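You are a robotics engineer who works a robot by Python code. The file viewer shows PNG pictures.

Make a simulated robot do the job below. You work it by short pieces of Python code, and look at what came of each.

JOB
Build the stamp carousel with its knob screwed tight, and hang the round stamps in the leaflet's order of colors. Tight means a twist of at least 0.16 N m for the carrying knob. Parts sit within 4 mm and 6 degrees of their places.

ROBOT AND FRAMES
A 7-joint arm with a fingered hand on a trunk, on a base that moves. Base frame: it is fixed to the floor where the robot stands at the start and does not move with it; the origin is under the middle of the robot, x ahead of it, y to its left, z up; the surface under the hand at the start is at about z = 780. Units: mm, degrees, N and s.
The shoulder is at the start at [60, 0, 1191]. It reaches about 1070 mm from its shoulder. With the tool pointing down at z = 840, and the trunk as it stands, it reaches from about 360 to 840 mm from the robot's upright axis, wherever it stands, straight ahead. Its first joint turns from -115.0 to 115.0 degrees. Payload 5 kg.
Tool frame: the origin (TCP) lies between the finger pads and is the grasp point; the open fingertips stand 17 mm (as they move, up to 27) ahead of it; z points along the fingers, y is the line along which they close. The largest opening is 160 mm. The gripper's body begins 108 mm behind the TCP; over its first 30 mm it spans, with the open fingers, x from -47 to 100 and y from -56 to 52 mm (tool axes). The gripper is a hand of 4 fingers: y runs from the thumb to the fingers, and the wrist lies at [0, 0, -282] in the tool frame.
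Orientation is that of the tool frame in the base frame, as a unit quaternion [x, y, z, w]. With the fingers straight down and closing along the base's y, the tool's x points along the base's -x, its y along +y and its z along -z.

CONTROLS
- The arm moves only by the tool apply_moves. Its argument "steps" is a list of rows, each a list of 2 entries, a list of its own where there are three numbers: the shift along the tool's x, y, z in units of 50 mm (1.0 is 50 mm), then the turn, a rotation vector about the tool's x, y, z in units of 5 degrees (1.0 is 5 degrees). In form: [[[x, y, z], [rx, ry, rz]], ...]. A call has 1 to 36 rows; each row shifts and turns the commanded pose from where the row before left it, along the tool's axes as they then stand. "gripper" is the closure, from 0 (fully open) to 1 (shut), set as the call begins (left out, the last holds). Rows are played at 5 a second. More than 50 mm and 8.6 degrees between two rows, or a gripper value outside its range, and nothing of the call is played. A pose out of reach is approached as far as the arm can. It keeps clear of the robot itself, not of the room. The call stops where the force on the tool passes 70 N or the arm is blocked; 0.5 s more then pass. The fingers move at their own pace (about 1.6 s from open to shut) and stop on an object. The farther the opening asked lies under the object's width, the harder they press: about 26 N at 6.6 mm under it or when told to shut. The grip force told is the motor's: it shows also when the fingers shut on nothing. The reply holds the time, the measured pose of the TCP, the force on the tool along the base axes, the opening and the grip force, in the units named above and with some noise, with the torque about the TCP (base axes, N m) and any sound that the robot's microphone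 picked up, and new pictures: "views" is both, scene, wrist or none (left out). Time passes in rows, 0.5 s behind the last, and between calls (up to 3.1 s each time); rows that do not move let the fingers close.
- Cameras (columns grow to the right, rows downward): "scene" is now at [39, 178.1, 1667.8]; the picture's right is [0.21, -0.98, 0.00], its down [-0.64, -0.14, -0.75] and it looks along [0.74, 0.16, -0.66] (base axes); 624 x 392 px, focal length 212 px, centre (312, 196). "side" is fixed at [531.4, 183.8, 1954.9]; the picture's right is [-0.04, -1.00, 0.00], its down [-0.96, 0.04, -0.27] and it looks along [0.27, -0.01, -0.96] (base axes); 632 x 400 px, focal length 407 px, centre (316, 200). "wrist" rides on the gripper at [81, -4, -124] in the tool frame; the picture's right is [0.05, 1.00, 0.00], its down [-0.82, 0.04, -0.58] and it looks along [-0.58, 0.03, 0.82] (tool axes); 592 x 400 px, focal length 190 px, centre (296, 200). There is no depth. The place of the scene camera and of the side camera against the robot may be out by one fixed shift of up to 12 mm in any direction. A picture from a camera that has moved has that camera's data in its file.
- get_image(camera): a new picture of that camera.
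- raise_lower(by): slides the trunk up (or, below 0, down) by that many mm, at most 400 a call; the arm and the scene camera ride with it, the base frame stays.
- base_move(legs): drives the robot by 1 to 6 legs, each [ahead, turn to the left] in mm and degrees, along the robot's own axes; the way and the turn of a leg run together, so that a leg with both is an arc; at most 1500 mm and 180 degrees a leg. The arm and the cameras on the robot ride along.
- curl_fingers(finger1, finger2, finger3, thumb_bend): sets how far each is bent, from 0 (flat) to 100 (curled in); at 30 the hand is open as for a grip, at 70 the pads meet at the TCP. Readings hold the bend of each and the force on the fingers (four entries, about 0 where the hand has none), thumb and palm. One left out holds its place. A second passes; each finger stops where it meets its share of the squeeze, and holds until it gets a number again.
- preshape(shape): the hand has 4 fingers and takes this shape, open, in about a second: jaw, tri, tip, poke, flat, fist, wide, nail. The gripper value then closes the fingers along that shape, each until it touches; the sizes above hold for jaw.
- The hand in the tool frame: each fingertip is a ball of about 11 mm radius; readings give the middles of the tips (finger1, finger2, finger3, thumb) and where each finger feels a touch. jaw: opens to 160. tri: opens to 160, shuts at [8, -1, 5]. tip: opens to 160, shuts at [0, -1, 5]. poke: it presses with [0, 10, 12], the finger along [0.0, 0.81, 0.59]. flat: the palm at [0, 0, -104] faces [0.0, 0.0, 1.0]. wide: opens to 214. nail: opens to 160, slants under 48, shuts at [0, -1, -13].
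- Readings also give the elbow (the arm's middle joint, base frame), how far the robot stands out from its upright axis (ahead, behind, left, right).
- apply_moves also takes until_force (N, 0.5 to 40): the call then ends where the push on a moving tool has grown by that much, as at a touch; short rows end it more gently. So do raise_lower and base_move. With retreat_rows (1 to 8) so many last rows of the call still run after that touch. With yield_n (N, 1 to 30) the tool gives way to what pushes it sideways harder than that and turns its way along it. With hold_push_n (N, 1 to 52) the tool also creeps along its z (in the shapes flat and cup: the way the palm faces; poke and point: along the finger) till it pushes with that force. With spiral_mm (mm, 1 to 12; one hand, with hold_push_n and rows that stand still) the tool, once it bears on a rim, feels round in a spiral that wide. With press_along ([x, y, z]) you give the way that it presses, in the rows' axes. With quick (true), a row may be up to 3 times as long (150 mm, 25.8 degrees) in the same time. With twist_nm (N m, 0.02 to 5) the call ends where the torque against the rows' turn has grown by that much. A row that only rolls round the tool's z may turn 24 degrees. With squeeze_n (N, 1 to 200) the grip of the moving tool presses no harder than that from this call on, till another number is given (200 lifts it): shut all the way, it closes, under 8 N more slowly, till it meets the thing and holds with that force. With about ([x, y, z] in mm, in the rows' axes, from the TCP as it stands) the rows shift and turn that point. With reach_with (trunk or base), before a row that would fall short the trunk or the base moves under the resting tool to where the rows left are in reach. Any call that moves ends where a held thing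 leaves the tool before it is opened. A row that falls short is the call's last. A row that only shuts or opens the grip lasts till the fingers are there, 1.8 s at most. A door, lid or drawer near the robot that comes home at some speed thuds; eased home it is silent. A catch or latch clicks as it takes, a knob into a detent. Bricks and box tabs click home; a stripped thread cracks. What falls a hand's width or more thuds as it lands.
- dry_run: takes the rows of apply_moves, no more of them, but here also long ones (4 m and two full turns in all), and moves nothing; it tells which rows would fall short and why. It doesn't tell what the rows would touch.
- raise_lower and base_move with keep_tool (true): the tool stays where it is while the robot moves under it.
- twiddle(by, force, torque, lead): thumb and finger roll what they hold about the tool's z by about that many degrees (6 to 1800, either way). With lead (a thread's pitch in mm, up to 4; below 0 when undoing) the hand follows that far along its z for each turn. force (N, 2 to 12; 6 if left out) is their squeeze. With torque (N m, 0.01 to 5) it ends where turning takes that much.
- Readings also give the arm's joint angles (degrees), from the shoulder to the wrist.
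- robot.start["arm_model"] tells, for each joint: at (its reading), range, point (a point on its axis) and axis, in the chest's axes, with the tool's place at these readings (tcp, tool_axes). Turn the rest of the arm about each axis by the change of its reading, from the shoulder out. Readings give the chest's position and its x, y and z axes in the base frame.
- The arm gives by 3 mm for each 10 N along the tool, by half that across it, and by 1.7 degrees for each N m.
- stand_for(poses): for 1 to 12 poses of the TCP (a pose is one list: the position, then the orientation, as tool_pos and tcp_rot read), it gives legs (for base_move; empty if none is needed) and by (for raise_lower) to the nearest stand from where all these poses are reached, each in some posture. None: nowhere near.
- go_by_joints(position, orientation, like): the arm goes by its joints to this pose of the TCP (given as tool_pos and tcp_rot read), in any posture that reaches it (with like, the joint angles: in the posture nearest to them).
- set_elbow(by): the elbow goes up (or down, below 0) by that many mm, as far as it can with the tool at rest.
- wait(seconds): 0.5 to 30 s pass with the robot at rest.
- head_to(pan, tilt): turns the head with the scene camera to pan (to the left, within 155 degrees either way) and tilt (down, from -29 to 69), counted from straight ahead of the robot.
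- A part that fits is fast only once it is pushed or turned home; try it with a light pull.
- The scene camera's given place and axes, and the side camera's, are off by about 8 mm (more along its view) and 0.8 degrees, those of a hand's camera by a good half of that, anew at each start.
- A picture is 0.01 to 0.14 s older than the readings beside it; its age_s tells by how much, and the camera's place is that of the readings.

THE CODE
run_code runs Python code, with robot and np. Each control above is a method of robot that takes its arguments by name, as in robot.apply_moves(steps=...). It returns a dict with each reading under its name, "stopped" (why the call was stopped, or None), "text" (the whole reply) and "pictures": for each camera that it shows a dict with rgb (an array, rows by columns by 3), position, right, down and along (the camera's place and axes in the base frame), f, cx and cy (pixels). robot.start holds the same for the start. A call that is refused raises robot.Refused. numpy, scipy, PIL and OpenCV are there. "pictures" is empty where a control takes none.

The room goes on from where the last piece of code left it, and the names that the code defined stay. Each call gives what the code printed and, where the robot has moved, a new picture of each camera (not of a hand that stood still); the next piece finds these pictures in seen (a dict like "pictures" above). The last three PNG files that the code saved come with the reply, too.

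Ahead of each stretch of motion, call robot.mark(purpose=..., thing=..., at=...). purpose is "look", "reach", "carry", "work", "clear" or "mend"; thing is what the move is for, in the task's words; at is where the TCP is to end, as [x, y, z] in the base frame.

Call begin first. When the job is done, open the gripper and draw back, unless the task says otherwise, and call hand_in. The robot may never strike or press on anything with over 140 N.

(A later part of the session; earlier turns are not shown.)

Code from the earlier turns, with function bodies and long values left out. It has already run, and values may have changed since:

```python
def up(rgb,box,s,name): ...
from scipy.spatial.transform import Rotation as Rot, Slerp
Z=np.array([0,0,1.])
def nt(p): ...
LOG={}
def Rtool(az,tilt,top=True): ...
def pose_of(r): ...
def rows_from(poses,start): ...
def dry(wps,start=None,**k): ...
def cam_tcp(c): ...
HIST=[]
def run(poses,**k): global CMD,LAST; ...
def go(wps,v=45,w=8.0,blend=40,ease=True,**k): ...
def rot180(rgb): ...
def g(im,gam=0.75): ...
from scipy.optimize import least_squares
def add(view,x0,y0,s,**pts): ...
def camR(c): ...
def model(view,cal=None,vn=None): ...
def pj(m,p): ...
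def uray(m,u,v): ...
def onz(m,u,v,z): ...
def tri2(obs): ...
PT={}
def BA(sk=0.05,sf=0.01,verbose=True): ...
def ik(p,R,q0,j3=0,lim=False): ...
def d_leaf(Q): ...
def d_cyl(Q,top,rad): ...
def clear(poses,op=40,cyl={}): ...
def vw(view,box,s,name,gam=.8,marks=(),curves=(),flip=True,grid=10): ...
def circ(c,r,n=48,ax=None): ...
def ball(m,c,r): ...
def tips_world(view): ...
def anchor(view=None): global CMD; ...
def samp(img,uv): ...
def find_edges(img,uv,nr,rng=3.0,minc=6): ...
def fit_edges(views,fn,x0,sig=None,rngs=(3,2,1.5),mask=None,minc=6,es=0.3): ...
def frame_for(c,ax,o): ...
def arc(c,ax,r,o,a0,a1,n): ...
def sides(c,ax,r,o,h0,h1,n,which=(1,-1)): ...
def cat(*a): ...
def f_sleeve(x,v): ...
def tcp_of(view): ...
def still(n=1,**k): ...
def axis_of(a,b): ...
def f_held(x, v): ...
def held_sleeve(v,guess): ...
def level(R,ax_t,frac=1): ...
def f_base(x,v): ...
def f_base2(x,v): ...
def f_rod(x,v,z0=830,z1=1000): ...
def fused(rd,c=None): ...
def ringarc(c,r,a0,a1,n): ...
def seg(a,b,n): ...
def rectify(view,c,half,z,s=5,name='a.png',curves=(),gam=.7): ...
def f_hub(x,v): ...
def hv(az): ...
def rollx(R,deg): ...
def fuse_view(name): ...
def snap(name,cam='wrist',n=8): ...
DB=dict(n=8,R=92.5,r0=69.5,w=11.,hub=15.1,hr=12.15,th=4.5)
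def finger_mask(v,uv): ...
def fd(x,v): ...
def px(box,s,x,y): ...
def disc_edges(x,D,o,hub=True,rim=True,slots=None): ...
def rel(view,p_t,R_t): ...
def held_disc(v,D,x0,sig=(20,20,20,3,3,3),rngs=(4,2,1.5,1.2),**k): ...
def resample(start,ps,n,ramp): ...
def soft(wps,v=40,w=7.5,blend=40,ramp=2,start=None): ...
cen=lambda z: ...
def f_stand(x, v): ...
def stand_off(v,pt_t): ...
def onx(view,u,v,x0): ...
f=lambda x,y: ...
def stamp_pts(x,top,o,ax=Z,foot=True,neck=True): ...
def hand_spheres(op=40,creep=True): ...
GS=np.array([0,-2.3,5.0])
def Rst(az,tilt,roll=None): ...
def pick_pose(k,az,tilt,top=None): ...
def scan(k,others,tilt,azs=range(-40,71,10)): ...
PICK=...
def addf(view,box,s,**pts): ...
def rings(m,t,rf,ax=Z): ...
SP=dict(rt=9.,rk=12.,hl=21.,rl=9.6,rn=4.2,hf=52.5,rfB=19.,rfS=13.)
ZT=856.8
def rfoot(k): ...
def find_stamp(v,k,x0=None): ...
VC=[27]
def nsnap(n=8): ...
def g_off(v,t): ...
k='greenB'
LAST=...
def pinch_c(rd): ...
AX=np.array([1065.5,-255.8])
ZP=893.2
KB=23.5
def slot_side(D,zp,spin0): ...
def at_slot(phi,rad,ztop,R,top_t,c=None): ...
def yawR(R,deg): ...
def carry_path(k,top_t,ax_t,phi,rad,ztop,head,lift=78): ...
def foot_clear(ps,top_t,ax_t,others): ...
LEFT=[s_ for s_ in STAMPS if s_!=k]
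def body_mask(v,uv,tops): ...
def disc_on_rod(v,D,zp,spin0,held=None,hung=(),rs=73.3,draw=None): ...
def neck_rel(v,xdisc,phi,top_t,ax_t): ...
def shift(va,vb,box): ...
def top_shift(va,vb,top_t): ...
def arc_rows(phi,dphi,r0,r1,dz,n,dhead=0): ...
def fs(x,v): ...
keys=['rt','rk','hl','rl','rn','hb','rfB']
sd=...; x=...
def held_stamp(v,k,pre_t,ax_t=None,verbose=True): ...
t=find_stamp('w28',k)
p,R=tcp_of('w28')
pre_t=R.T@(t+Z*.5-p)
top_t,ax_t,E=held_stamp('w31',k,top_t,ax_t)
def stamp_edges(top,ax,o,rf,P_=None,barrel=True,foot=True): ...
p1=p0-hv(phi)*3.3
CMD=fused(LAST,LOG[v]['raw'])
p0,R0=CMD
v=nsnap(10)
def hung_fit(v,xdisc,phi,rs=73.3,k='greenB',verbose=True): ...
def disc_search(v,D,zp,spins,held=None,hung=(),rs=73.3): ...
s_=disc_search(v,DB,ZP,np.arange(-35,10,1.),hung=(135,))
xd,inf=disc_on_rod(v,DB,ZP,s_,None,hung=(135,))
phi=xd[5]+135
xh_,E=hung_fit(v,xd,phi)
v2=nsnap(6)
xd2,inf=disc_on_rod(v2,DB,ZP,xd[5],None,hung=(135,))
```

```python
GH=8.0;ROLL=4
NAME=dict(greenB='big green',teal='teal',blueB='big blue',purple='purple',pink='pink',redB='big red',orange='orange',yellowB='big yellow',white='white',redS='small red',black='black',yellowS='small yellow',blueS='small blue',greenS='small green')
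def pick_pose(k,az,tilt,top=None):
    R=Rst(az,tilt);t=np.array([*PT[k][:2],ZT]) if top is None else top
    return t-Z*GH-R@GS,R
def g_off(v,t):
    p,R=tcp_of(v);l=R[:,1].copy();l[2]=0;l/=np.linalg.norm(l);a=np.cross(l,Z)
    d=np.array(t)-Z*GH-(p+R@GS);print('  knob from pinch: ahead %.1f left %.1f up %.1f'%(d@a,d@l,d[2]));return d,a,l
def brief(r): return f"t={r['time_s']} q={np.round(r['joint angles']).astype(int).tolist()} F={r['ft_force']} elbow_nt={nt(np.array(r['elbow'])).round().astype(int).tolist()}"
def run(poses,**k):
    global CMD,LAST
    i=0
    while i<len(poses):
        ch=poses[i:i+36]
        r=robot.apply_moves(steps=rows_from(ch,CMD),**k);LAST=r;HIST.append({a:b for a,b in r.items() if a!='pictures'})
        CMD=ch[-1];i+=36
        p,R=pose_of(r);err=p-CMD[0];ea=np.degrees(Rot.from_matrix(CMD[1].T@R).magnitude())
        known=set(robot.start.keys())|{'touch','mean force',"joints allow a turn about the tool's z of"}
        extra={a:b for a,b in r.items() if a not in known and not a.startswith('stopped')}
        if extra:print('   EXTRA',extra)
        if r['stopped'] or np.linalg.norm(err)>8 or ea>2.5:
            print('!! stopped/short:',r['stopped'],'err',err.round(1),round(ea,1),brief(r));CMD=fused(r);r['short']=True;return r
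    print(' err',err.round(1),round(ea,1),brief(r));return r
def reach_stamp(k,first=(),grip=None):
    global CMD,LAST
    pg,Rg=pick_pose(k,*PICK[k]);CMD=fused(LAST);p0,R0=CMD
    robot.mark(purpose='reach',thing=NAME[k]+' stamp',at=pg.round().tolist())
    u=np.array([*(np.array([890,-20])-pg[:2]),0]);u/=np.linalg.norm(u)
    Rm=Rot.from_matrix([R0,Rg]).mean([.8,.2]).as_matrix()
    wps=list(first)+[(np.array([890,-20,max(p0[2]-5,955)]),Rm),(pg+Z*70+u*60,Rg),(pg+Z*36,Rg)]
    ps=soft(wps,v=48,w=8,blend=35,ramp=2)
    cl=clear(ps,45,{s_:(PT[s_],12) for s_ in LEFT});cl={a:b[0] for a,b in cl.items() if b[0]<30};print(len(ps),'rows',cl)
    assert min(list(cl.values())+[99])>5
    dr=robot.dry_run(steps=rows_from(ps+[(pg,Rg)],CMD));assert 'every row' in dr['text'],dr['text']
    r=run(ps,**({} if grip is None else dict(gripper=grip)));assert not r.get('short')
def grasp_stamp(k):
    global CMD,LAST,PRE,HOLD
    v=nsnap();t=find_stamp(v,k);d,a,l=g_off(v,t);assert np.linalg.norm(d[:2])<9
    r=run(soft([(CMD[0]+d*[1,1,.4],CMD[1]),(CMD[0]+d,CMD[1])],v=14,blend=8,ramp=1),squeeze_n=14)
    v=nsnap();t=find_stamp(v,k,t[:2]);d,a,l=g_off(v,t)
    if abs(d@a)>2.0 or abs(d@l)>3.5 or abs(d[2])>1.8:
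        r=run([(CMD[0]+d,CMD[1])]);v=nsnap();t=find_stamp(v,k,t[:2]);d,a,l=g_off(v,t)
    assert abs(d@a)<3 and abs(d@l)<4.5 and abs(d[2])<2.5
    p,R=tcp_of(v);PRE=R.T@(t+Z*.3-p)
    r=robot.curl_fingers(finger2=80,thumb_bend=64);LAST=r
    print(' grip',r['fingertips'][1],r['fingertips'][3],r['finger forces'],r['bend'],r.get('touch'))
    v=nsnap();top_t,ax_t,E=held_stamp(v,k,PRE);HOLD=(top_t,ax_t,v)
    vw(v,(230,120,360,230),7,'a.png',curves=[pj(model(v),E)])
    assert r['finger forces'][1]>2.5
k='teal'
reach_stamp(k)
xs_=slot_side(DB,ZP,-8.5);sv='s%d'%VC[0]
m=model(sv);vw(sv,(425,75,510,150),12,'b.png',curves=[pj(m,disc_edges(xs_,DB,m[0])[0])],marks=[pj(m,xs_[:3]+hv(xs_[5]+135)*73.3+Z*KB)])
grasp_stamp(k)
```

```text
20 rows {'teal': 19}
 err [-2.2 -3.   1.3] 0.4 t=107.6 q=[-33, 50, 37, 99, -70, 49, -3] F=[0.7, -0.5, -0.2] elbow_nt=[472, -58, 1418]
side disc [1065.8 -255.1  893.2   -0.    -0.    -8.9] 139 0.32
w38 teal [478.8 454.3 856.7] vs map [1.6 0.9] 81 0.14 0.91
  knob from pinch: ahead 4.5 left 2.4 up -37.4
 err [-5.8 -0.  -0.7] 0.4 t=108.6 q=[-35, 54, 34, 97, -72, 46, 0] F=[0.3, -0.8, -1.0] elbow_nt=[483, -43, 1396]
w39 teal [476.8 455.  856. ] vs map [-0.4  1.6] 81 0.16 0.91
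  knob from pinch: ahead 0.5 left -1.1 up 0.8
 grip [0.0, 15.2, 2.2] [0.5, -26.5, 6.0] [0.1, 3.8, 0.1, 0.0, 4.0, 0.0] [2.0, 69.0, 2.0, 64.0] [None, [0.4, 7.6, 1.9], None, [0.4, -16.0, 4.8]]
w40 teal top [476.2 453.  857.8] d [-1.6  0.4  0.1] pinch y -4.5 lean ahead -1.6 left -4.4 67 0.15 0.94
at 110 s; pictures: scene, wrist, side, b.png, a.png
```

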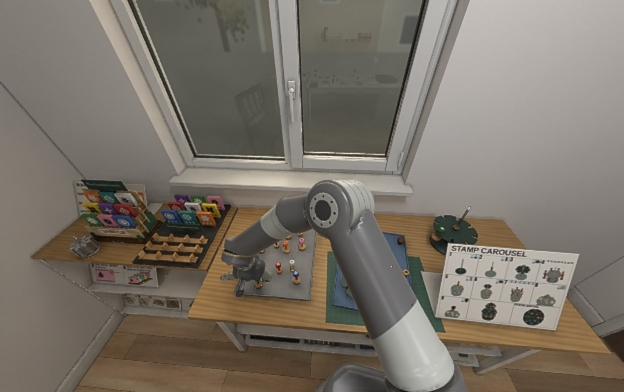

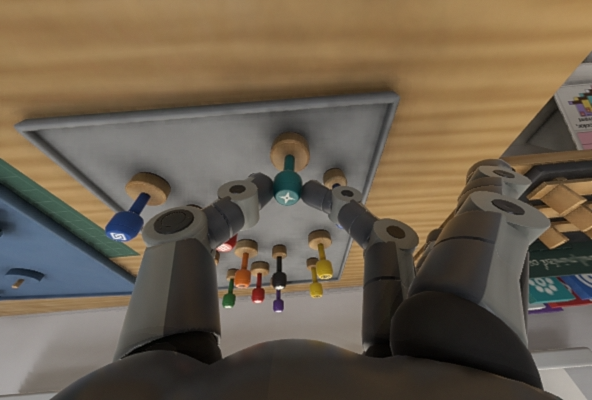

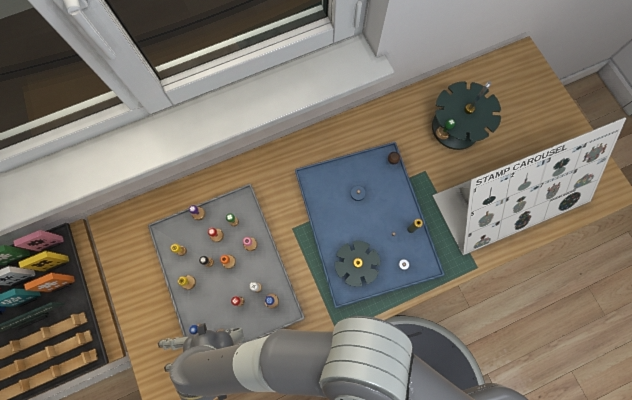

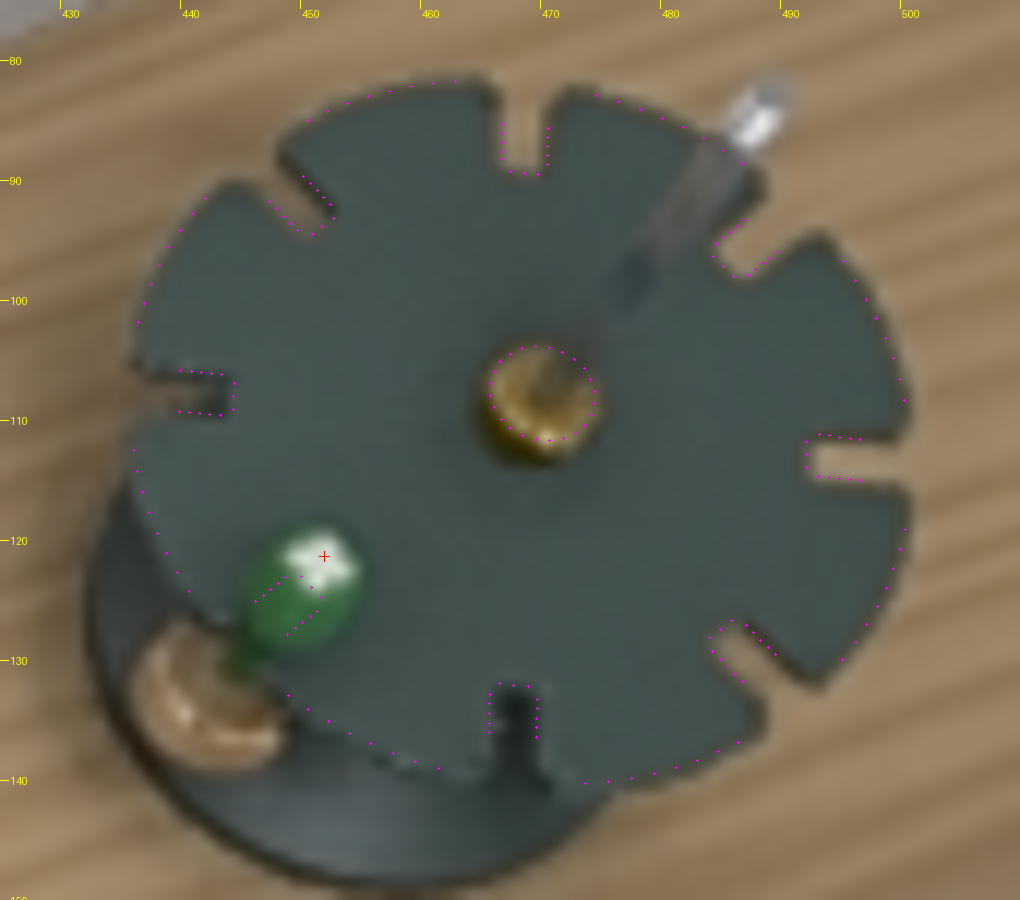

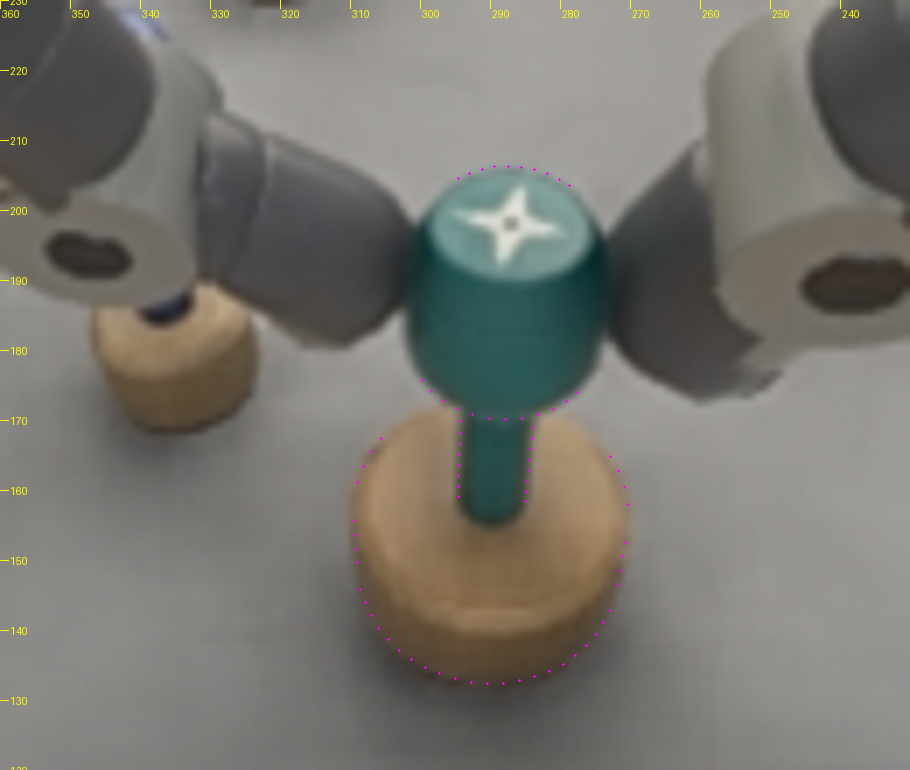

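```python
SPIN=-8.7   # angle of the disc such that the first hung stamp is at SPIN+135
RING=['greenB']
def hung_angles(D): return [135+360/D['n']*i for i in range(len(RING))]
def carry_stamp(k,D,zp,head,lv=0.5,close=False,gap=7.,lift=78):
    global CMD,LAST,HOLD,XD_,NR,PHI
    top_t,ax_t,v0=HOLD
    phi=SPIN+135+360/D['n']*len(RING);PHI=phi
    p0,R0=CMD;Re=level(yawR(R0,head-PICK[k][0]),ax_t,lv)
    pe,_=at_slot(phi,D['R']+19,zp+KB+gap,Re,top_t)
    Rm=Rot.from_matrix([R0,Re]).mean([.15,.85]).as_matrix();via=np.array([905,-45,0.])
    zc=p0[2]+lift+12;u=np.array([*(via-p0)[:2],0]);u/=np.linalg.norm(u)
    out=(hv(phi)+hv(135)*.8);out/=np.linalg.norm(out)
    wps=[(p0+Z*(lift-12),R0),(np.array([*(p0+u*35)[:2],zc]),R0),(np.array([*via[:2],max(zc-8,pe[2]+3)]),Rm),(pe+out*42+Z*2,Re),(pe,Re)]
    ps=soft(wps,v=46,w=8,blend=22,ramp=2)
    if k in LEFT:LEFT.remove(k)
    cl=clear(ps[1:],24,{s_:(PT[s_],12) for s_ in LEFT});cl={a:b[0] for a,b in cl.items() if b[0]<30};fc=foot_clear(ps,top_t,ax_t,LEFT);print(len(ps),'rows',cl,'foot',fc)
    assert cl.get('leaf',99)>10 and cl.get('rod',99)>10 and fc>5
    dr=robot.dry_run(steps=rows_from(ps,CMD));assert 'every row' in dr['text'],dr['text']
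    robot.mark(purpose='carry',thing=NAME[k]+' stamp into its slot',at=at_slot(phi,D['r0']+5.5,zp+KB+gap,Re,top_t)[0].round().tolist())
    r=run([CMD]+ps,gripper=1.0,squeeze_n=10) if close else run(ps)
    assert not r.get('short')
    print(' grip',r['fingertips'][1],r['fingertips'][3],r['finger forces'])
    look_slot(k,D,zp,refit=True)
def look_slot(k,D,zp,refit=False,spin=None,name='a.png'):
    global HOLD,XD_,NR,PHI,SPIN
    v=nsnap(10);top_t,ax_t,v0=HOLD
    if refit: top_t,ax_t,E=held_stamp(v,k,top_t,ax_t);HOLD=(top_t,ax_t,v)
    else: print('  top shift',top_shift(v0,v,top_t))
    rs=D['r0']+5.9;s0=SPIN if spin is None else spin
    s0=disc_search(v,D,zp,s0+np.arange(-12,12.1,1),(top_t,ax_t),hung_angles(D),rs)
    XD_,inf=disc_on_rod(v,D,zp,s0,(top_t,ax_t),hung_angles(D),rs);SPIN=XD_[5]
    PHI=SPIN+135+360/D['n']*len(RING);NR=neck_rel(v,XD_,PHI,top_t,ax_t);print('  slot at %.1f'%PHI)
    p,R=tcp_of(v);m=model(v);E=stamp_edges(p+R@top_t,R@ax_t,m[0],rfoot(k))[0]
    vw(v,(170,110,410,290),5,name,gam=.7,curves=[pj(m,disc_edges(XD_,D,m[0])[0]),pj(m,E)])
carry_stamp('teal',DB,ZP,-32,lv=0.0,gap=9)
```

```text
23 rows {'leaf': 0} foot 16
Traceback (most recent call last):
  File "code70", line 36, in <module>
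    carry_stamp('teal',DB,ZP,-32,lv=0.0,gap=9)
    ~~~~~~~~~~~^^^^^^^^^^^^^^^^^^^^^^^^^^^^^^^
  File "code70", line 18, in carry_stamp
    assert cl.get('leaf',99)>10 and cl.get('rod',99)>10 and fc>5
           ^^^^^^^^^^^^^^^^^^^^^^^^^^^^^^^^^^^^^^^^^^^^^^^^^^^^^
AssertionError
at 110 s; pictures: none, as the robot has not moved
```

```python
def carry_wps(k,D,zp,head,lv,gap,lift):
    top_t,ax_t,v0=HOLD
    phi=SPIN+135+360/D['n']*len(RING)
    p0,R0=CMD;Re=level(yawR(R0,head-PICK[k][0]),ax_t,lv)
    pe,_=at_slot(phi,D['R']+19,zp+KB+gap,Re,top_t)
    Rv=yawR(Re,-8);Rm=Rot.from_matrix([R0,Rv]).mean([.1,.9]).as_matrix();via=np.array([935,-50,0.])
    zc=p0[2]+lift+12;u=np.array([*(via-p0)[:2],0]);u/=np.linalg.norm(u)
    pm,_=at_slot(min(phi,135+(phi-135)*.55),D['R']+44,zp+KB+gap+2,Rv,top_t)
    return [(p0+Z*(lift-12),R0),(np.array([*(p0+u*35)[:2],zc]),R0),(np.array([*via[:2],max(zc-8,pe[2]+3)]),Rm),(pm,Rv),(pe,Re)],phi,Re
def hung_cyl(D,zp): return {RING[i]+'_h':(np.array([*(AX+(D['r0']+5.9)*hv(SPIN+a)[:2]),zp+KB]),12) for i,a in enumerate(hung_angles(D))}
def carry_stamp(k,D,zp,head,lv=0.5,close=False,gap=7.,lift=78):
    global CMD,LAST,HOLD,XD_,NR,PHI
    top_t,ax_t,v0=HOLD
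    wps,PHI,Re=carry_wps(k,D,zp,head,lv,gap,lift)
    ps=soft(wps,v=46,w=8,blend=22,ramp=2)
    if k in LEFT:LEFT.remove(k)
    cl=clear(ps[1:],24,dict({s_:(PT[s_],12) for s_ in LEFT},**hung_cyl(D,zp)));cl={a:b for a,b in cl.items() if b[0]<30};fc=foot_clear(ps,top_t,ax_t,LEFT);print(len(ps),'rows',cl,'foot',fc)
    assert cl.get('leaf',[99])[0]>12 and cl.get('rod',[99])[0]>10 and fc>5 and min([99]+[b[0] for a,b in cl.items() if a.endswith('_h')])>2
    dr=robot.dry_run(steps=rows_from(ps,CMD));assert 'every row' in dr['text'],dr['text']
    robot.mark(purpose='carry',thing=NAME[k]+' stamp into its slot',at=at_slot(PHI,D['r0']+5.5,zp+KB+gap,Re,top_t)[0].round().tolist())
    r=run([CMD]+ps,gripper=1.0,squeeze_n=10) if close else run(ps)
    assert not r.get('short')
    print(' grip',r['fingertips'][1],r['fingertips'][3],r['finger forces'])
    look_slot(k,D,zp,refit=True)
CMD=fused(LAST,LOG[HOLD[2]]['raw'])
carry_stamp('teal',DB,ZP,-36,lv=0.0,gap=9)
```

```text
23 rows {'leaf': (27, 21, 31), 'greenB_h': (7, 21, 25)} foot 17
 err [ 1.2 -1.   2.2] 0.3 t=115.1 q=[40, 53, 28, 80, -49, 51, -53] F=[-0.2, -1.2, -0.1] elbow_nt=[431, -440, 1396]
 grip [0.0, 15.2, 2.2] [0.1, -24.8, 5.3] [0.0, 5.7, 0.0, 0.1, 5.8, 0.0]
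w41 teal top [ 955.8 -238.1  927.6] d [-1.7 -0.8  1.8] pinch y -3.6 lean ahead -2.4 left -6.6 70 0.27 0.9
w41 disc [1063.6 -255.5  894.4    0.2   -0.4   -8.1] sd [0.3 0.2 0.2 0.1 0.1 0.1] 107 0.18 0.98
  neck radial 105.9 tangential -4.9 | knob radial 107.0, over plate 10.6
  slot at 171.9
at 115 s; pictures: scene, wrist, side, a.png
```

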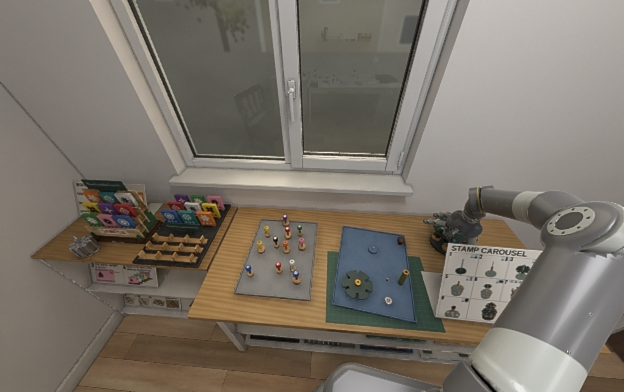

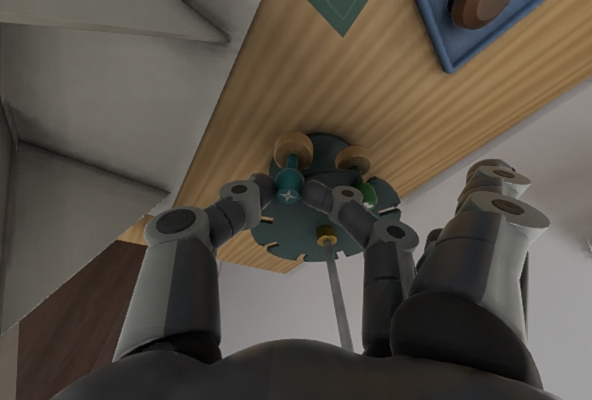

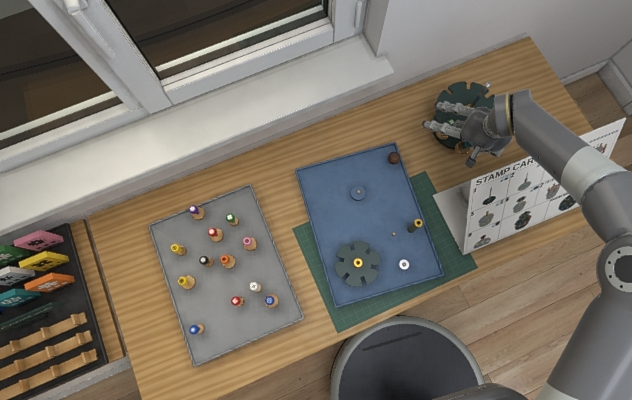

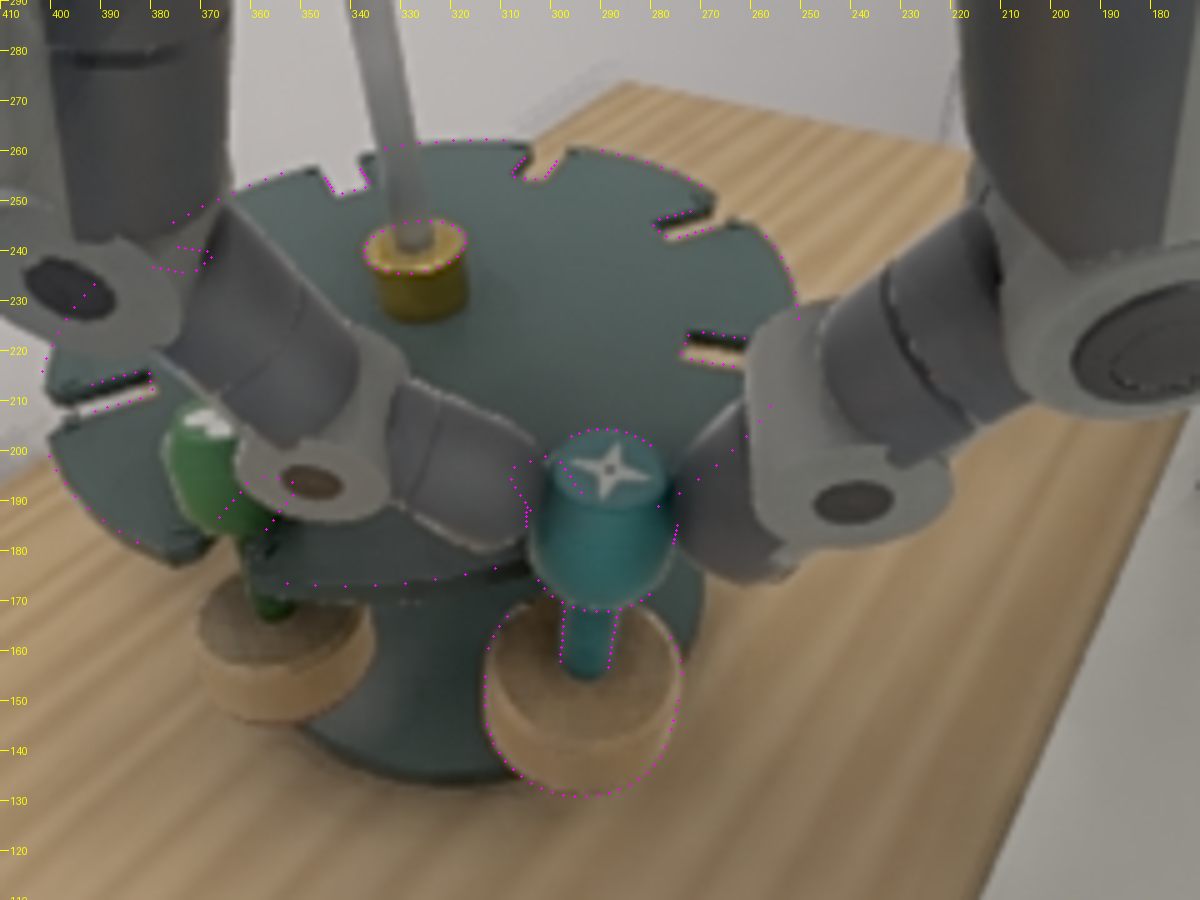

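```python
def held_stamp(v,k,pre_t,ax_t=None,verbose=True):
    p,R=tcp_of(v);pc=pinch_c(LOG[v]['read']);m=model(v)
    t0=np.array(PRE,float);a0=R.T@Z if ax_t is None else ax_t
    t0=t0+[0,pc[1]-(t0-a0*GH)[1],0];t0=p+R@t0;vd=(t0-m[0])/np.linalg.norm(t0-m[0]);e1=np.cross(vd,Z);e1/=np.linalg.norm(e1);B=np.stack([vd,e1,np.cross(vd,e1)],1)
    fn=lambda x,v:stamp_edges(t0+B@x[:3],axis_of(x[3],x[4]),m[0],rfoot(k)+x[5],barrel=False)
    l=R[:,1].copy();l[2]=0;l/=np.linalg.norm(l);a=np.cross(l,Z);best=None
    for da,dl in((0,0),(4,0),(-4,0),(0,4),(0,-4),(8,0),(-8,0),(0,8),(0,-8)):
        ai=R@a0+np.radians(da)*a+np.radians(dl)*l;ai/=np.linalg.norm(ai)
        x,sd,inf=fit_edges([v],fn,[0,0,0,-np.degrees(ai[1]),np.degrees(ai[0]),0],sig=[.05,2,2,6,6,.1],rngs=(4,2.5,1.5,1.2),minc=5)
        sc_=inf['n']*inf['inl']-20*inf['med']
        if best is None or sc_>best[0]:best=(sc_,x,sd,inf)
    _,x,sd,inf=best;ax=axis_of(x[3],x[4]);t=t0+B@x[:3]
    if verbose:print(v,k,'top',t.round(1),'d',x[:3].round(1),'pinch y %.1f lean ahead %.1f left %.1f'%(pc[1],np.degrees(ax@a),np.degrees(ax@l)),inf['n'],round(inf['med'],2),round(inf['inl'],2))
    return R.T@(t-p),R.T@ax,fn(x,v)[0]
def nail_drop(R):
    """how far the thumb's nail reaches under the knob's underside"""
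    top_t,ax_t,_=HOLD;th=np.array(LAST['fingertips'][3])
    return float((R@(top_t-ax_t*KB))[2]-min((R@(th+[s_*8,-3,14.2]))[2] for s_ in(1,-1)))
def insert_stamp(k,D,zp,phi_end,gap=None,dhead=0):
    global CMD,LAST
    top_t,ax_t,_=HOLD;p0,R0=CMD;e=hv(PHI);tt=hv(PHI+90);nd=nail_drop(R0)
    gap=max(6.5,nd+4.5) if gap is None else gap;gend=max(2.5,nd+2.5)
    rin=D['r0']+5.0;L=(NR['krad']+NR['rad'])/2-rin
    pa=p0-tt*NR['tan']+Z*(gap-NR['gap'])
    ps=[(p0+(pa-p0)*f_-e*d,R0) for f_,d in((.5,2),(.9,5.5),(1,10))]+[(pa-e*d,R0) for d in np.linspace(10,L,6)[1:]]
    keep=CMD;CMD=ps[-1];dphi=phi_end-PHI
    n=int(np.ceil(abs(np.radians(dphi))*rin/6.5))+1
    ar=arc_rows(PHI,dphi,rin,rin,gend-gap,max(n,4),dhead) if abs(dphi)>3 else [(CMD[0]+Z*(gend-gap),R0)]
    CMD=keep
    cl=clear(ps,24,hung_cyl(D,zp));cl2=clear(ar,24);print('nail under knob %.1f'%nd,{a:b for a,b in cl.items() if b[0]<20},{a:b for a,b in cl2.items() if b[0]<20})
    assert min([99]+[b[0] for a,b in cl.items()])>-1
    dr=robot.dry_run(steps=rows_from(ps+ar,CMD));assert 'every row' in dr['text'],dr['text']
    r=run(ps,until_force=3);assert not r.get('short')
    if abs(dphi)>3:robot.mark(purpose='work',thing='turn the disc to its next slot by the %s stamp'%NAME[k],at=ar[-1][0].round().tolist())
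    r=run(ar);assert not r.get('short')
    look_slot(k,D,zp,spin=SPIN+dphi)
    return gend
look_slot('teal',DB,ZP,refit=True)
GEND=insert_stamp('teal',DB,ZP,104,gap=8.5)
```

```text
w42 teal top [ 957.4 -239.7  925.2] d [-0.  -0.6  2.1] pinch y -3.6 lean ahead -2.2 left -8.3 70 0.17 0.91
w42 disc [1063.6 -255.5  894.4    0.2   -0.4   -8.1] sd [0.3 0.2 0.2 0.1 0.1 0.1] 107 0.18 0.98
  neck radial 104.0 tangential -4.3 | knob radial 105.0, over plate 8.2
  slot at 171.9
nail under knob 1.8 {'greenB_h': (3, 7, 2)} {}
 err [2.  1.8 0.1] 0.2 t=117.0 q=[38, 58, 30, 70, -51, 56, -56] F=[0.0, -0.6, -0.3] elbow_nt=[447, -444, 1370]
 err [2.3 1.4 0.1] 0.2 t=120.3 q=[29, 66, 28, 54, -52, 64, -59] F=[0.1, 0.3, -0.7] elbow_nt=[500, -415, 1321]
  top shift (array([0.02, 0.01], dtype=float32), 1.0)
w43 disc [1064.5 -254.1  894.     0.     0.1  -74.6] sd [0.1 0.2 0.2 0.1 0.1 0.1] 90 0.25 0.96
  neck radial 73.0 tangential -1.7 | knob radial 72.7, over plate 2.0
  slot at 105.4
at 120 s; pictures: scene, wrist, side, a.png
```

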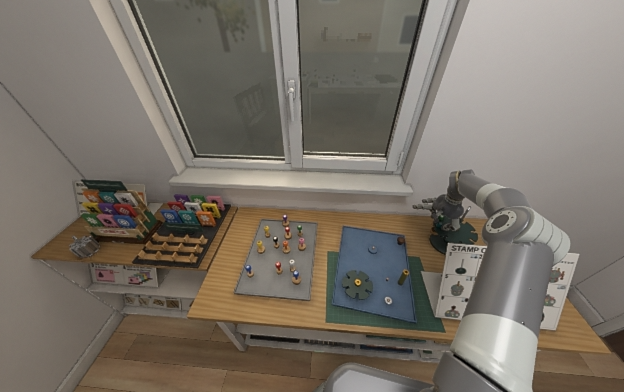

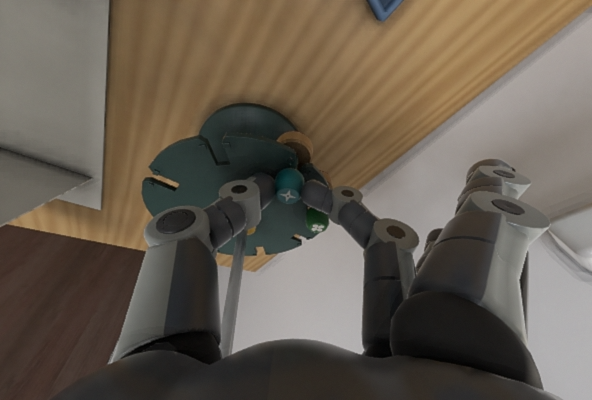

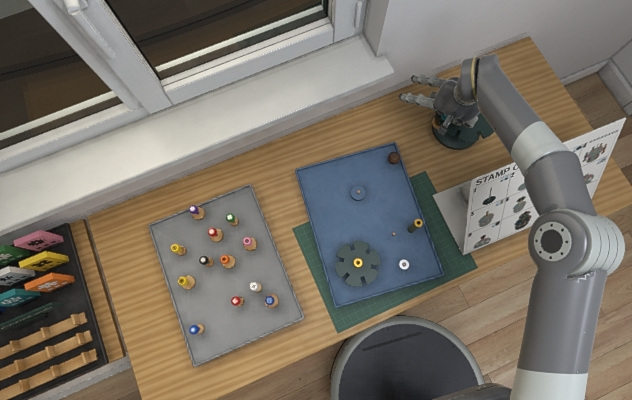

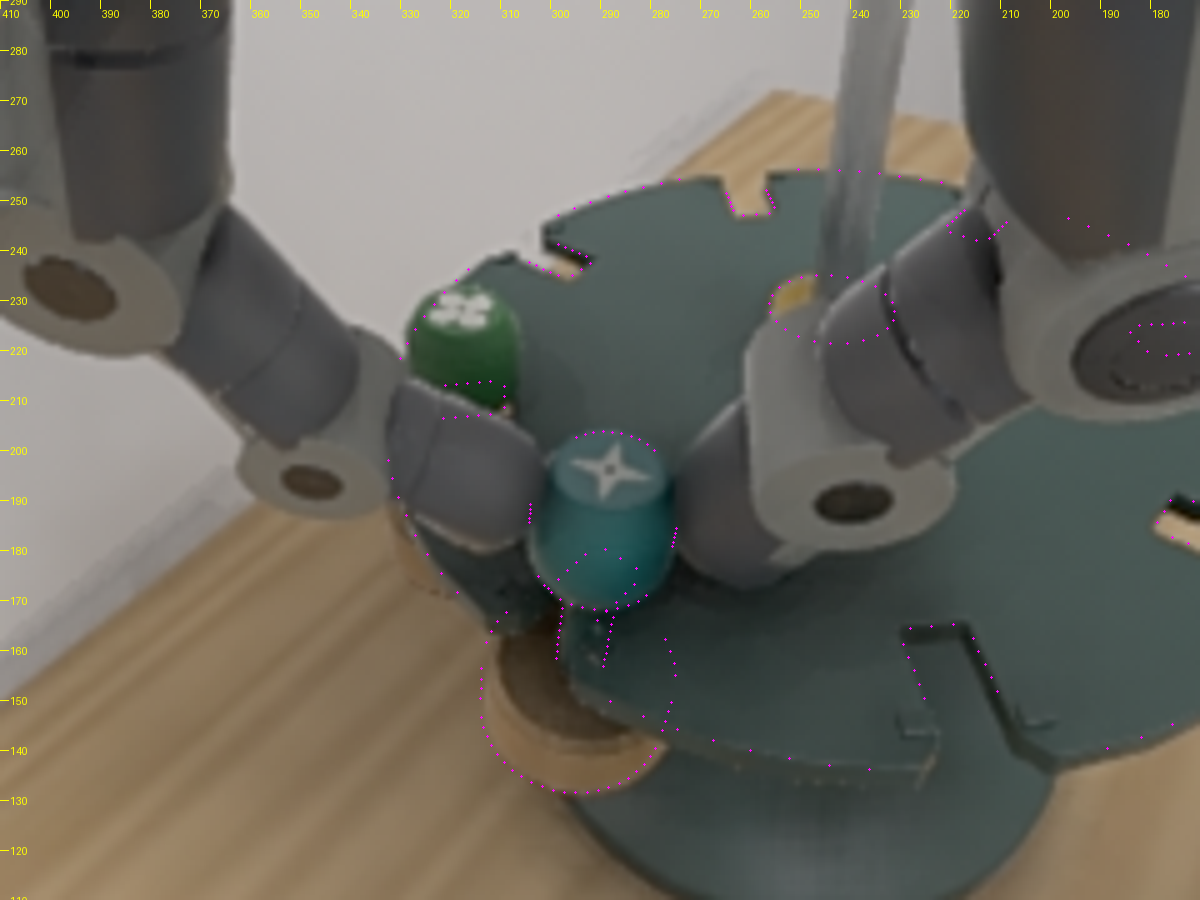

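```python
def release_stamp(k,D,zp,grip=0.72,name='b.png'):
    global CMD,LAST,SPIN
    p0,R0=CMD;a=R0[:,1].copy();a[2]=0;a/=np.linalg.norm(a);hd_=np.cross(a,Z)
    end=p0+Z*42-hd_*22
    robot.mark(purpose='clear',thing=NAME[k]+' stamp',at=end.round().tolist())
    r=run([(p0+Z*.3,R0),(p0+Z*1.0,R0),(p0+Z*5,R0),(p0+Z*16-hd_*1,R0),(p0+Z*30-hd_*8,R0),(p0+Z*39-hd_*17,R0),(end,R0)],gripper=grip)
    RING.append(k);v=nsnap(10);rs=D['r0']+5.9
    s0=disc_search(v,D,zp,SPIN+np.arange(-20,20.1,1),None,hung_angles(D),rs)
    x,inf=disc_on_rod(v,D,zp,s0,None,hung_angles(D),rs);print('  disc turned by %.1f on release'%(x[5]-SPIN));SPIN=x[5]
    m=model(v);Es=[]
    for kk,a in list(zip(RING,hung_angles(D)))[-2:]:
        xh_,E=hung_fit(v,x,SPIN+a,rs,kk);Es.append(pj(m,E))
    vw(v,(160,80,380,260),5,name,gam=.7,curves=[pj(m,disc_edges(x,D,m[0])[0])]+Es)
def align_stamp(k):
    global CMD,LAST,PRE,HOLD
    v=nsnap();t=find_stamp(v,k);d,a,l=g_off(v,t);assert np.linalg.norm(d[:2])<9
    r=run(soft([(CMD[0]+d*[1,1,.4],CMD[1]),(CMD[0]+d,CMD[1])],v=14,blend=8,ramp=1))
    v=nsnap();t=find_stamp(v,k,t[:2]);d,a,l=g_off(v,t)
    if abs(d@a)>2.0 or abs(d@l)>2.5 or abs(d[2])>1.8:
        r=run([(CMD[0]+d,CMD[1])]);v=nsnap();t=find_stamp(v,k,t[:2]);d,a,l=g_off(v,t)
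    assert abs(d@a)<3 and abs(d@l)<3.5 and abs(d[2])<2.5
    p,R=tcp_of(v);PRE=R.T@(t+Z*.3-p);HOLD=(PRE*[1,0,1]+[0,(GS+R.T@Z*GH)[1],0],R.T@Z,v);CMD=fused(LAST,LOG[v]['raw'])
    return v
release_stamp('teal',DB,ZP)
k='blueB'
reach_stamp(k);v=align_stamp(k)
up(rot180(g(LOG[v]['rgb'],.8)),(60,100,532,360),2.6,'a.png')
```

```text
err [3.3 1.5 2.2] 0.3 t=122.1 q=[29, 59, 28, 61, -51, 64, -57] F=[-0.1, 0.4, 0.1] elbow_nt=[484, -408, 1358]
w44 disc [1064.9 -253.8  895.5   -0.1    0.   -74.4] sd [0.2 0.2 0.3 0.2 0.1 0.1] 93 0.24 0.98
  disc turned by 0.2 on release
  hung greenB: radial 75.5 tangential -2.1 top over plate 21.5 [1.8 0.9 1.9] 25 0.28
  hung teal: radial 73.6 tangential -0.8 top over plate 21.3 [0.8 0.5 1.1] 29 0.29
17 rows {'blueB': 19, 'white': 26, 'redS': 21}
 err [-4.5 -2.8  1.1] 0.5 t=125.9 q=[-20, 40, 32, 114, -67, 40, 10] F=[-0.6, -0.2, -1.2] elbow_nt=[461, -130, 1466]
w45 blueB [567.1 320.1 849.5] vs map [3.  0.2] 74 0.19 0.85
  knob from pinch: ahead 6.7 left 3.1 up -44.7
 err [-3.4  0.1  2.5] 0.6 t=127.2 q=[-23, 46, 28, 112, -72, 36, 15] F=[0.1, -0.7, 0.7] elbow_nt=[482, -114, 1437]
w46 blueB [564.7 320.7 857. ] vs map [0.6 0.8] 79 0.17 0.9
  knob from pinch: ahead -2.7 left -1.0 up 7.2
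 err [-3.7 -1.2  1.8] 0.6 t=127.9 q=[-22, 45, 29, 112, -71, 37, 15] F=[0.6, 0.3, -0.6] elbow_nt=[479, -116, 1443]
w47 blueB [568.2 321.2 851.1] vs map [4.  1.3] 81 0.37 0.72
  knob from pinch: ahead 3.5 left 0.7 up -6.4
Traceback (most recent call last):
  File "code73", line 27, in <module>
    reach_stamp(k);v=align_stamp(k)
                     ~~~~~~~~~~~^^^
  File "code73", line 22, in align_stamp
    assert abs(d@a)<3 and abs(d@l)<3.5 and abs(d[2])<2.5
           ^^^^^^^^^^^^^^^^^^^^^^^^^^^^^^^^^^^^^^^^^^^^^
AssertionError
at 128 s; pictures: scene, wrist, side, b.png
```

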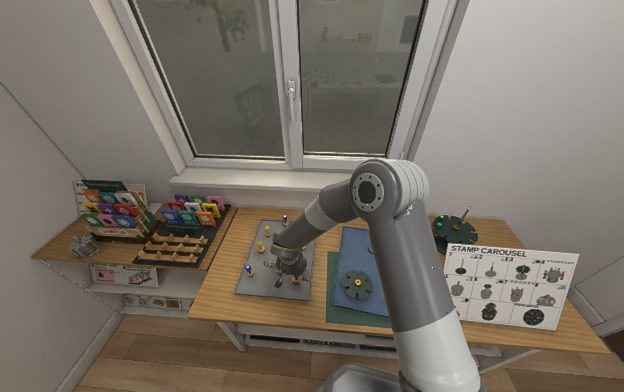

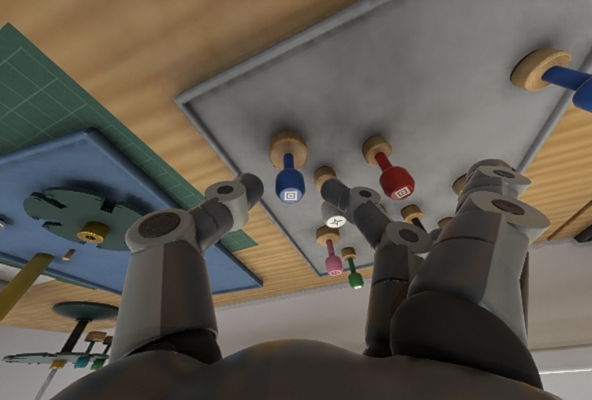

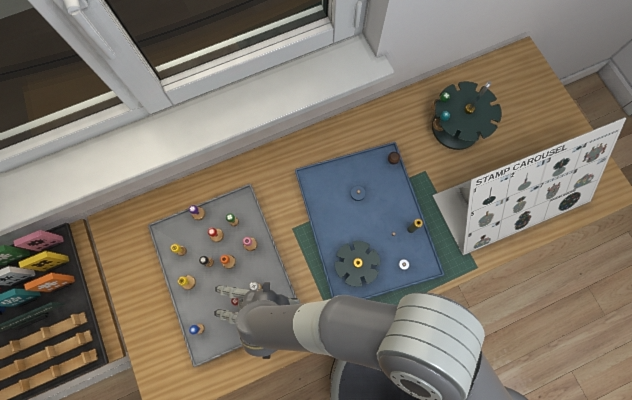

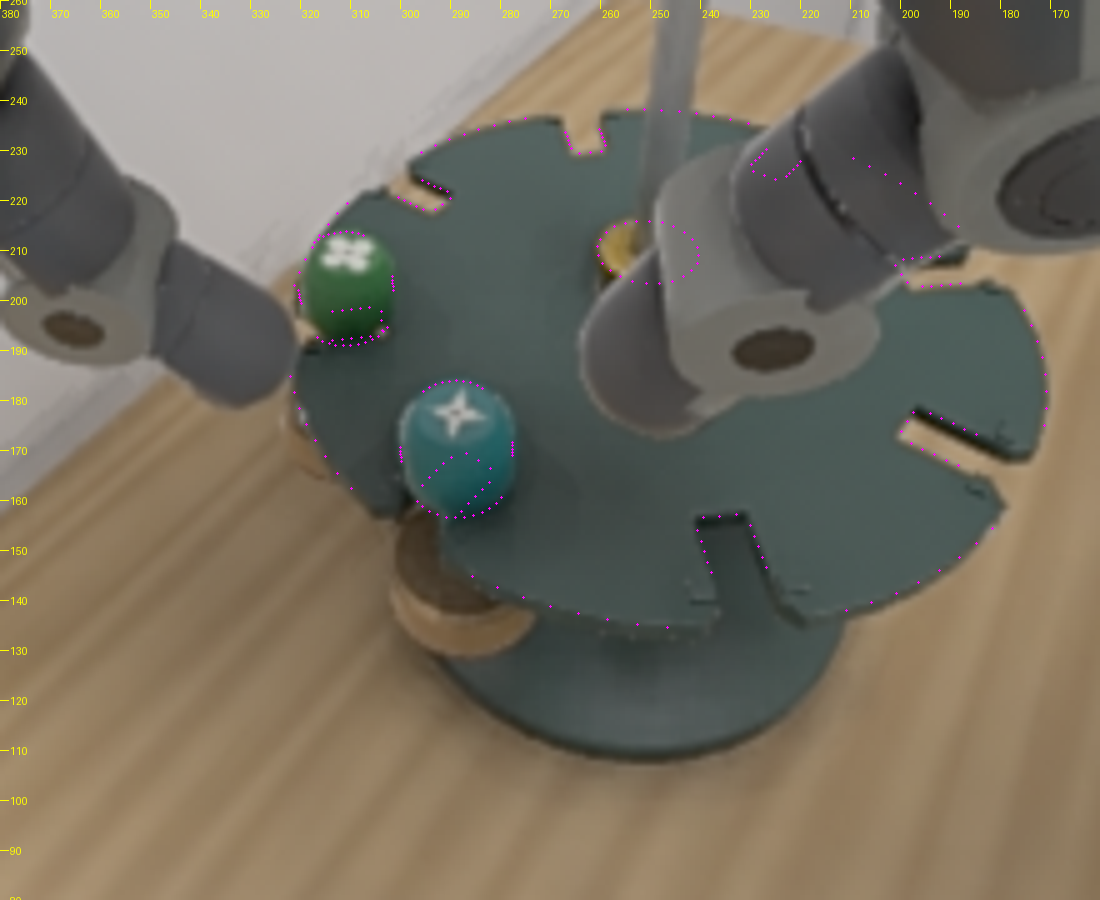

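```python
def fit_edges(views,fn,x0,sig=None,rngs=(3,2,1.5),mask=None,minc=6,es=0.3):
    x=np.array(x0,float);x0=x.copy();sig=np.array(sig if sig is not None else [1e3]*len(x),float)
    for rng in rngs:
        D=[]
        for v in views:
            m=model(v);Pw,Tw=fn(x,v);uv=pj(m,Pw);tn=pj(m,Pw+0.05*Tw)-uv;tn/=np.linalg.norm(tn,axis=1,keepdims=True)+1e-12;nr=np.stack([-tn[:,1],tn[:,0]],1)
            off,ok=find_edges(LOG[v]['rgb'],uv,nr,rng,minc)
            H_,W_=LOG[v]['rgb'].shape[:2];ok&=(uv[:,0]>3)&(uv[:,0]<W_-3)&(uv[:,1]>3)&(uv[:,1]<H_-3)
            if mask: ok&=mask(v,uv)
            D.append((v,m,uv+nr*off[:,None],nr,ok))
        raw=lambda x:np.concatenate([(((pj(m,fn(x,v)[0])-e)*nr).sum(1)[ok]) for v,m,e,nr,ok in D])
        def res(x):
            r_=raw(x)/es;return np.concatenate([np.sign(r_)*1.5*np.sqrt(np.log1p((r_/1.5)**2))*.6,(x-x0)/sig])
        s=least_squares(res,x,x_scale=np.minimum(sig,1));x=s.x
    rr=raw(x);sd=np.sqrt(np.diag(np.linalg.pinv(s.jac.T@s.jac)))
    if len(rr)==0:rr=np.array([9.])
    return x,sd,dict(n=len(rr),med=float(np.median(np.abs(rr))),inl=float((np.abs(rr)<.6).mean()),pts={v:e[ok] for v,m,e,nr,ok in D})
def find_stamp(v,k,x0=None):
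    x0=PT[k][:2];best=None;p,R=tcp_of(v);a=np.cross(R[:,1],Z)[:2]
    for d in(0,2,-2):
        x,sd,inf=fit_edges([v],lambda x,v:stamp_edges([x[0],x[1],ZT],Z,model(v)[0],rfoot(k)),x0+a*d,sig=[4,4],rngs=(3,2,1.3),minc=5,mask=finger_mask)
        sc_=inf['n']*inf['inl']-20*inf['med']
        if best is None or sc_>best[0]:best=(sc_,x,inf)
    _,x,inf=best;print(v,k,'vs map',(x[:2]-PT[k][:2]).round(1),inf['n'],round(inf['med'],2),round(inf['inl'],2));return np.array([*x,ZT])
for v in('w28','w39','w45','w46','w47'):
    kk={'w28':'greenB','w39':'teal'}.get(v,k);t=find_stamp(v,kk);g_off(v,t)
vw(v,(230,120,360,230),8,'a.png',curves=[pj(model(v),stamp_edges(t,Z,model(v)[0],rfoot(k))[0])])
```

```text
w28 greenB vs map [0.2 0.3] 74 0.14 0.93
  knob from pinch: ahead -0.0 left -1.6 up 2.9
w39 teal vs map [-1.1  1.4] 81 0.24 0.91
  knob from pinch: ahead -0.2 left -1.1 up 1.6
w45 blueB vs map [0.7 0.1] 83 0.13 0.94
  knob from pinch: ahead 4.4 left 2.8 up -37.5
w46 blueB vs map [0.8 0.8] 79 0.16 0.9
  knob from pinch: ahead -2.6 left -1.0 up 7.0
w47 blueB vs map [1.  1.2] 82 0.16 0.89
  knob from pinch: ahead 0.5 left 0.5 up -0.7
at 128 s; pictures: a.png
```

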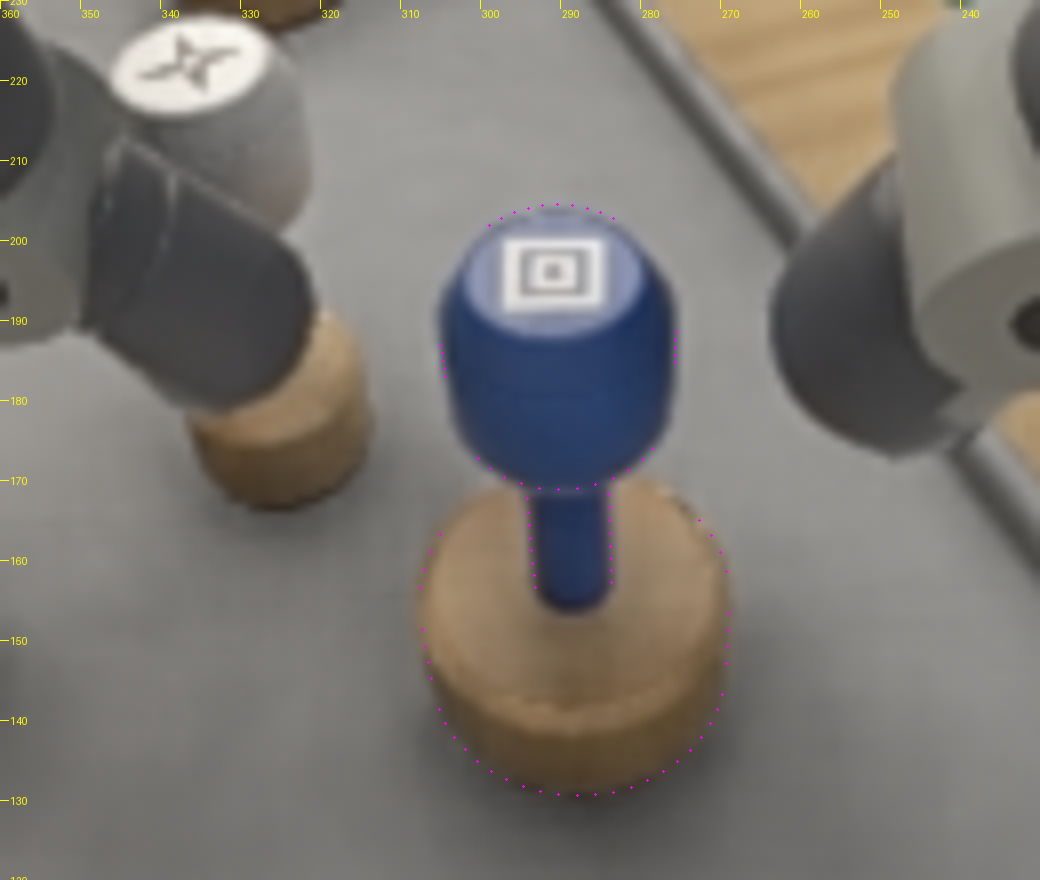

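```python
def set_hold(v,t):
    global PRE,HOLD,CMD
    p,R=tcp_of(v);PRE=R.T@(t+Z*.3-p);HOLD=(PRE*[1,0,1]+[0,(GS+R.T@Z*GH)[1],0],R.T@Z,v);CMD=fused(LAST,LOG[v]['raw'])
def align_stamp(k):
    v=nsnap();t=find_stamp(v,k);d,a,l=g_off(v,t);assert np.linalg.norm(d[:2])<9 and -45<d[2]<-28
    r=run(soft([(CMD[0]+d*[1,1,.4],CMD[1]),(CMD[0]+d,CMD[1])],v=14,blend=8,ramp=1))
    v=nsnap();t=find_stamp(v,k);d,a,l=g_off(v,t)
    if abs(d@a)>2.4 or abs(d@l)>3.2 or abs(d[2])>2.2:
        assert np.linalg.norm(d)<7
        r=run([(CMD[0]+d*.85,CMD[1])]);v=nsnap();t=find_stamp(v,k);d,a,l=g_off(v,t)
    assert abs(d@a)<3 and abs(d@l)<3.5 and abs(d[2])<2.5
    set_hold(v,t);return v
set_hold(v,t)
carry_stamp(k,DB,ZP,-37,lv=0,close=True)
```

```text
19 rows {'redS': (25, 0, 17), 'teal_h': (24, 17, 25)} foot 23
 err [0.1 1.1 2.5] 0.6 t=133.1 q=[35, 54, 28, 78, -50, 52, -49] F=[0.7, 0.4, -0.2] elbow_nt=[446, -422, 1392]
 grip [-0.5, 17.8, 6.3] [0.2, -23.3, 3.9] [0.0, 8.3, 0.0, 0.0, 8.4, 0.0]
w48 blueB top [ 966.5 -197.8  923. ] d [-0.  -0.1  4.4] pinch y -1.6 lean ahead -14.0 left -1.6 61 0.19 0.95
w48 disc [1065.4 -256.4  893.    -0.3    0.2  -76.5] sd [0.6 0.5 0.4 0.2 0.2 0.3] 78 0.18 0.96
  neck radial 106.8 tangential 1.6 | knob radial 109.2, over plate 7.3
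  slot at 148.5
at 133 s; pictures: scene, wrist, side, a.png
```

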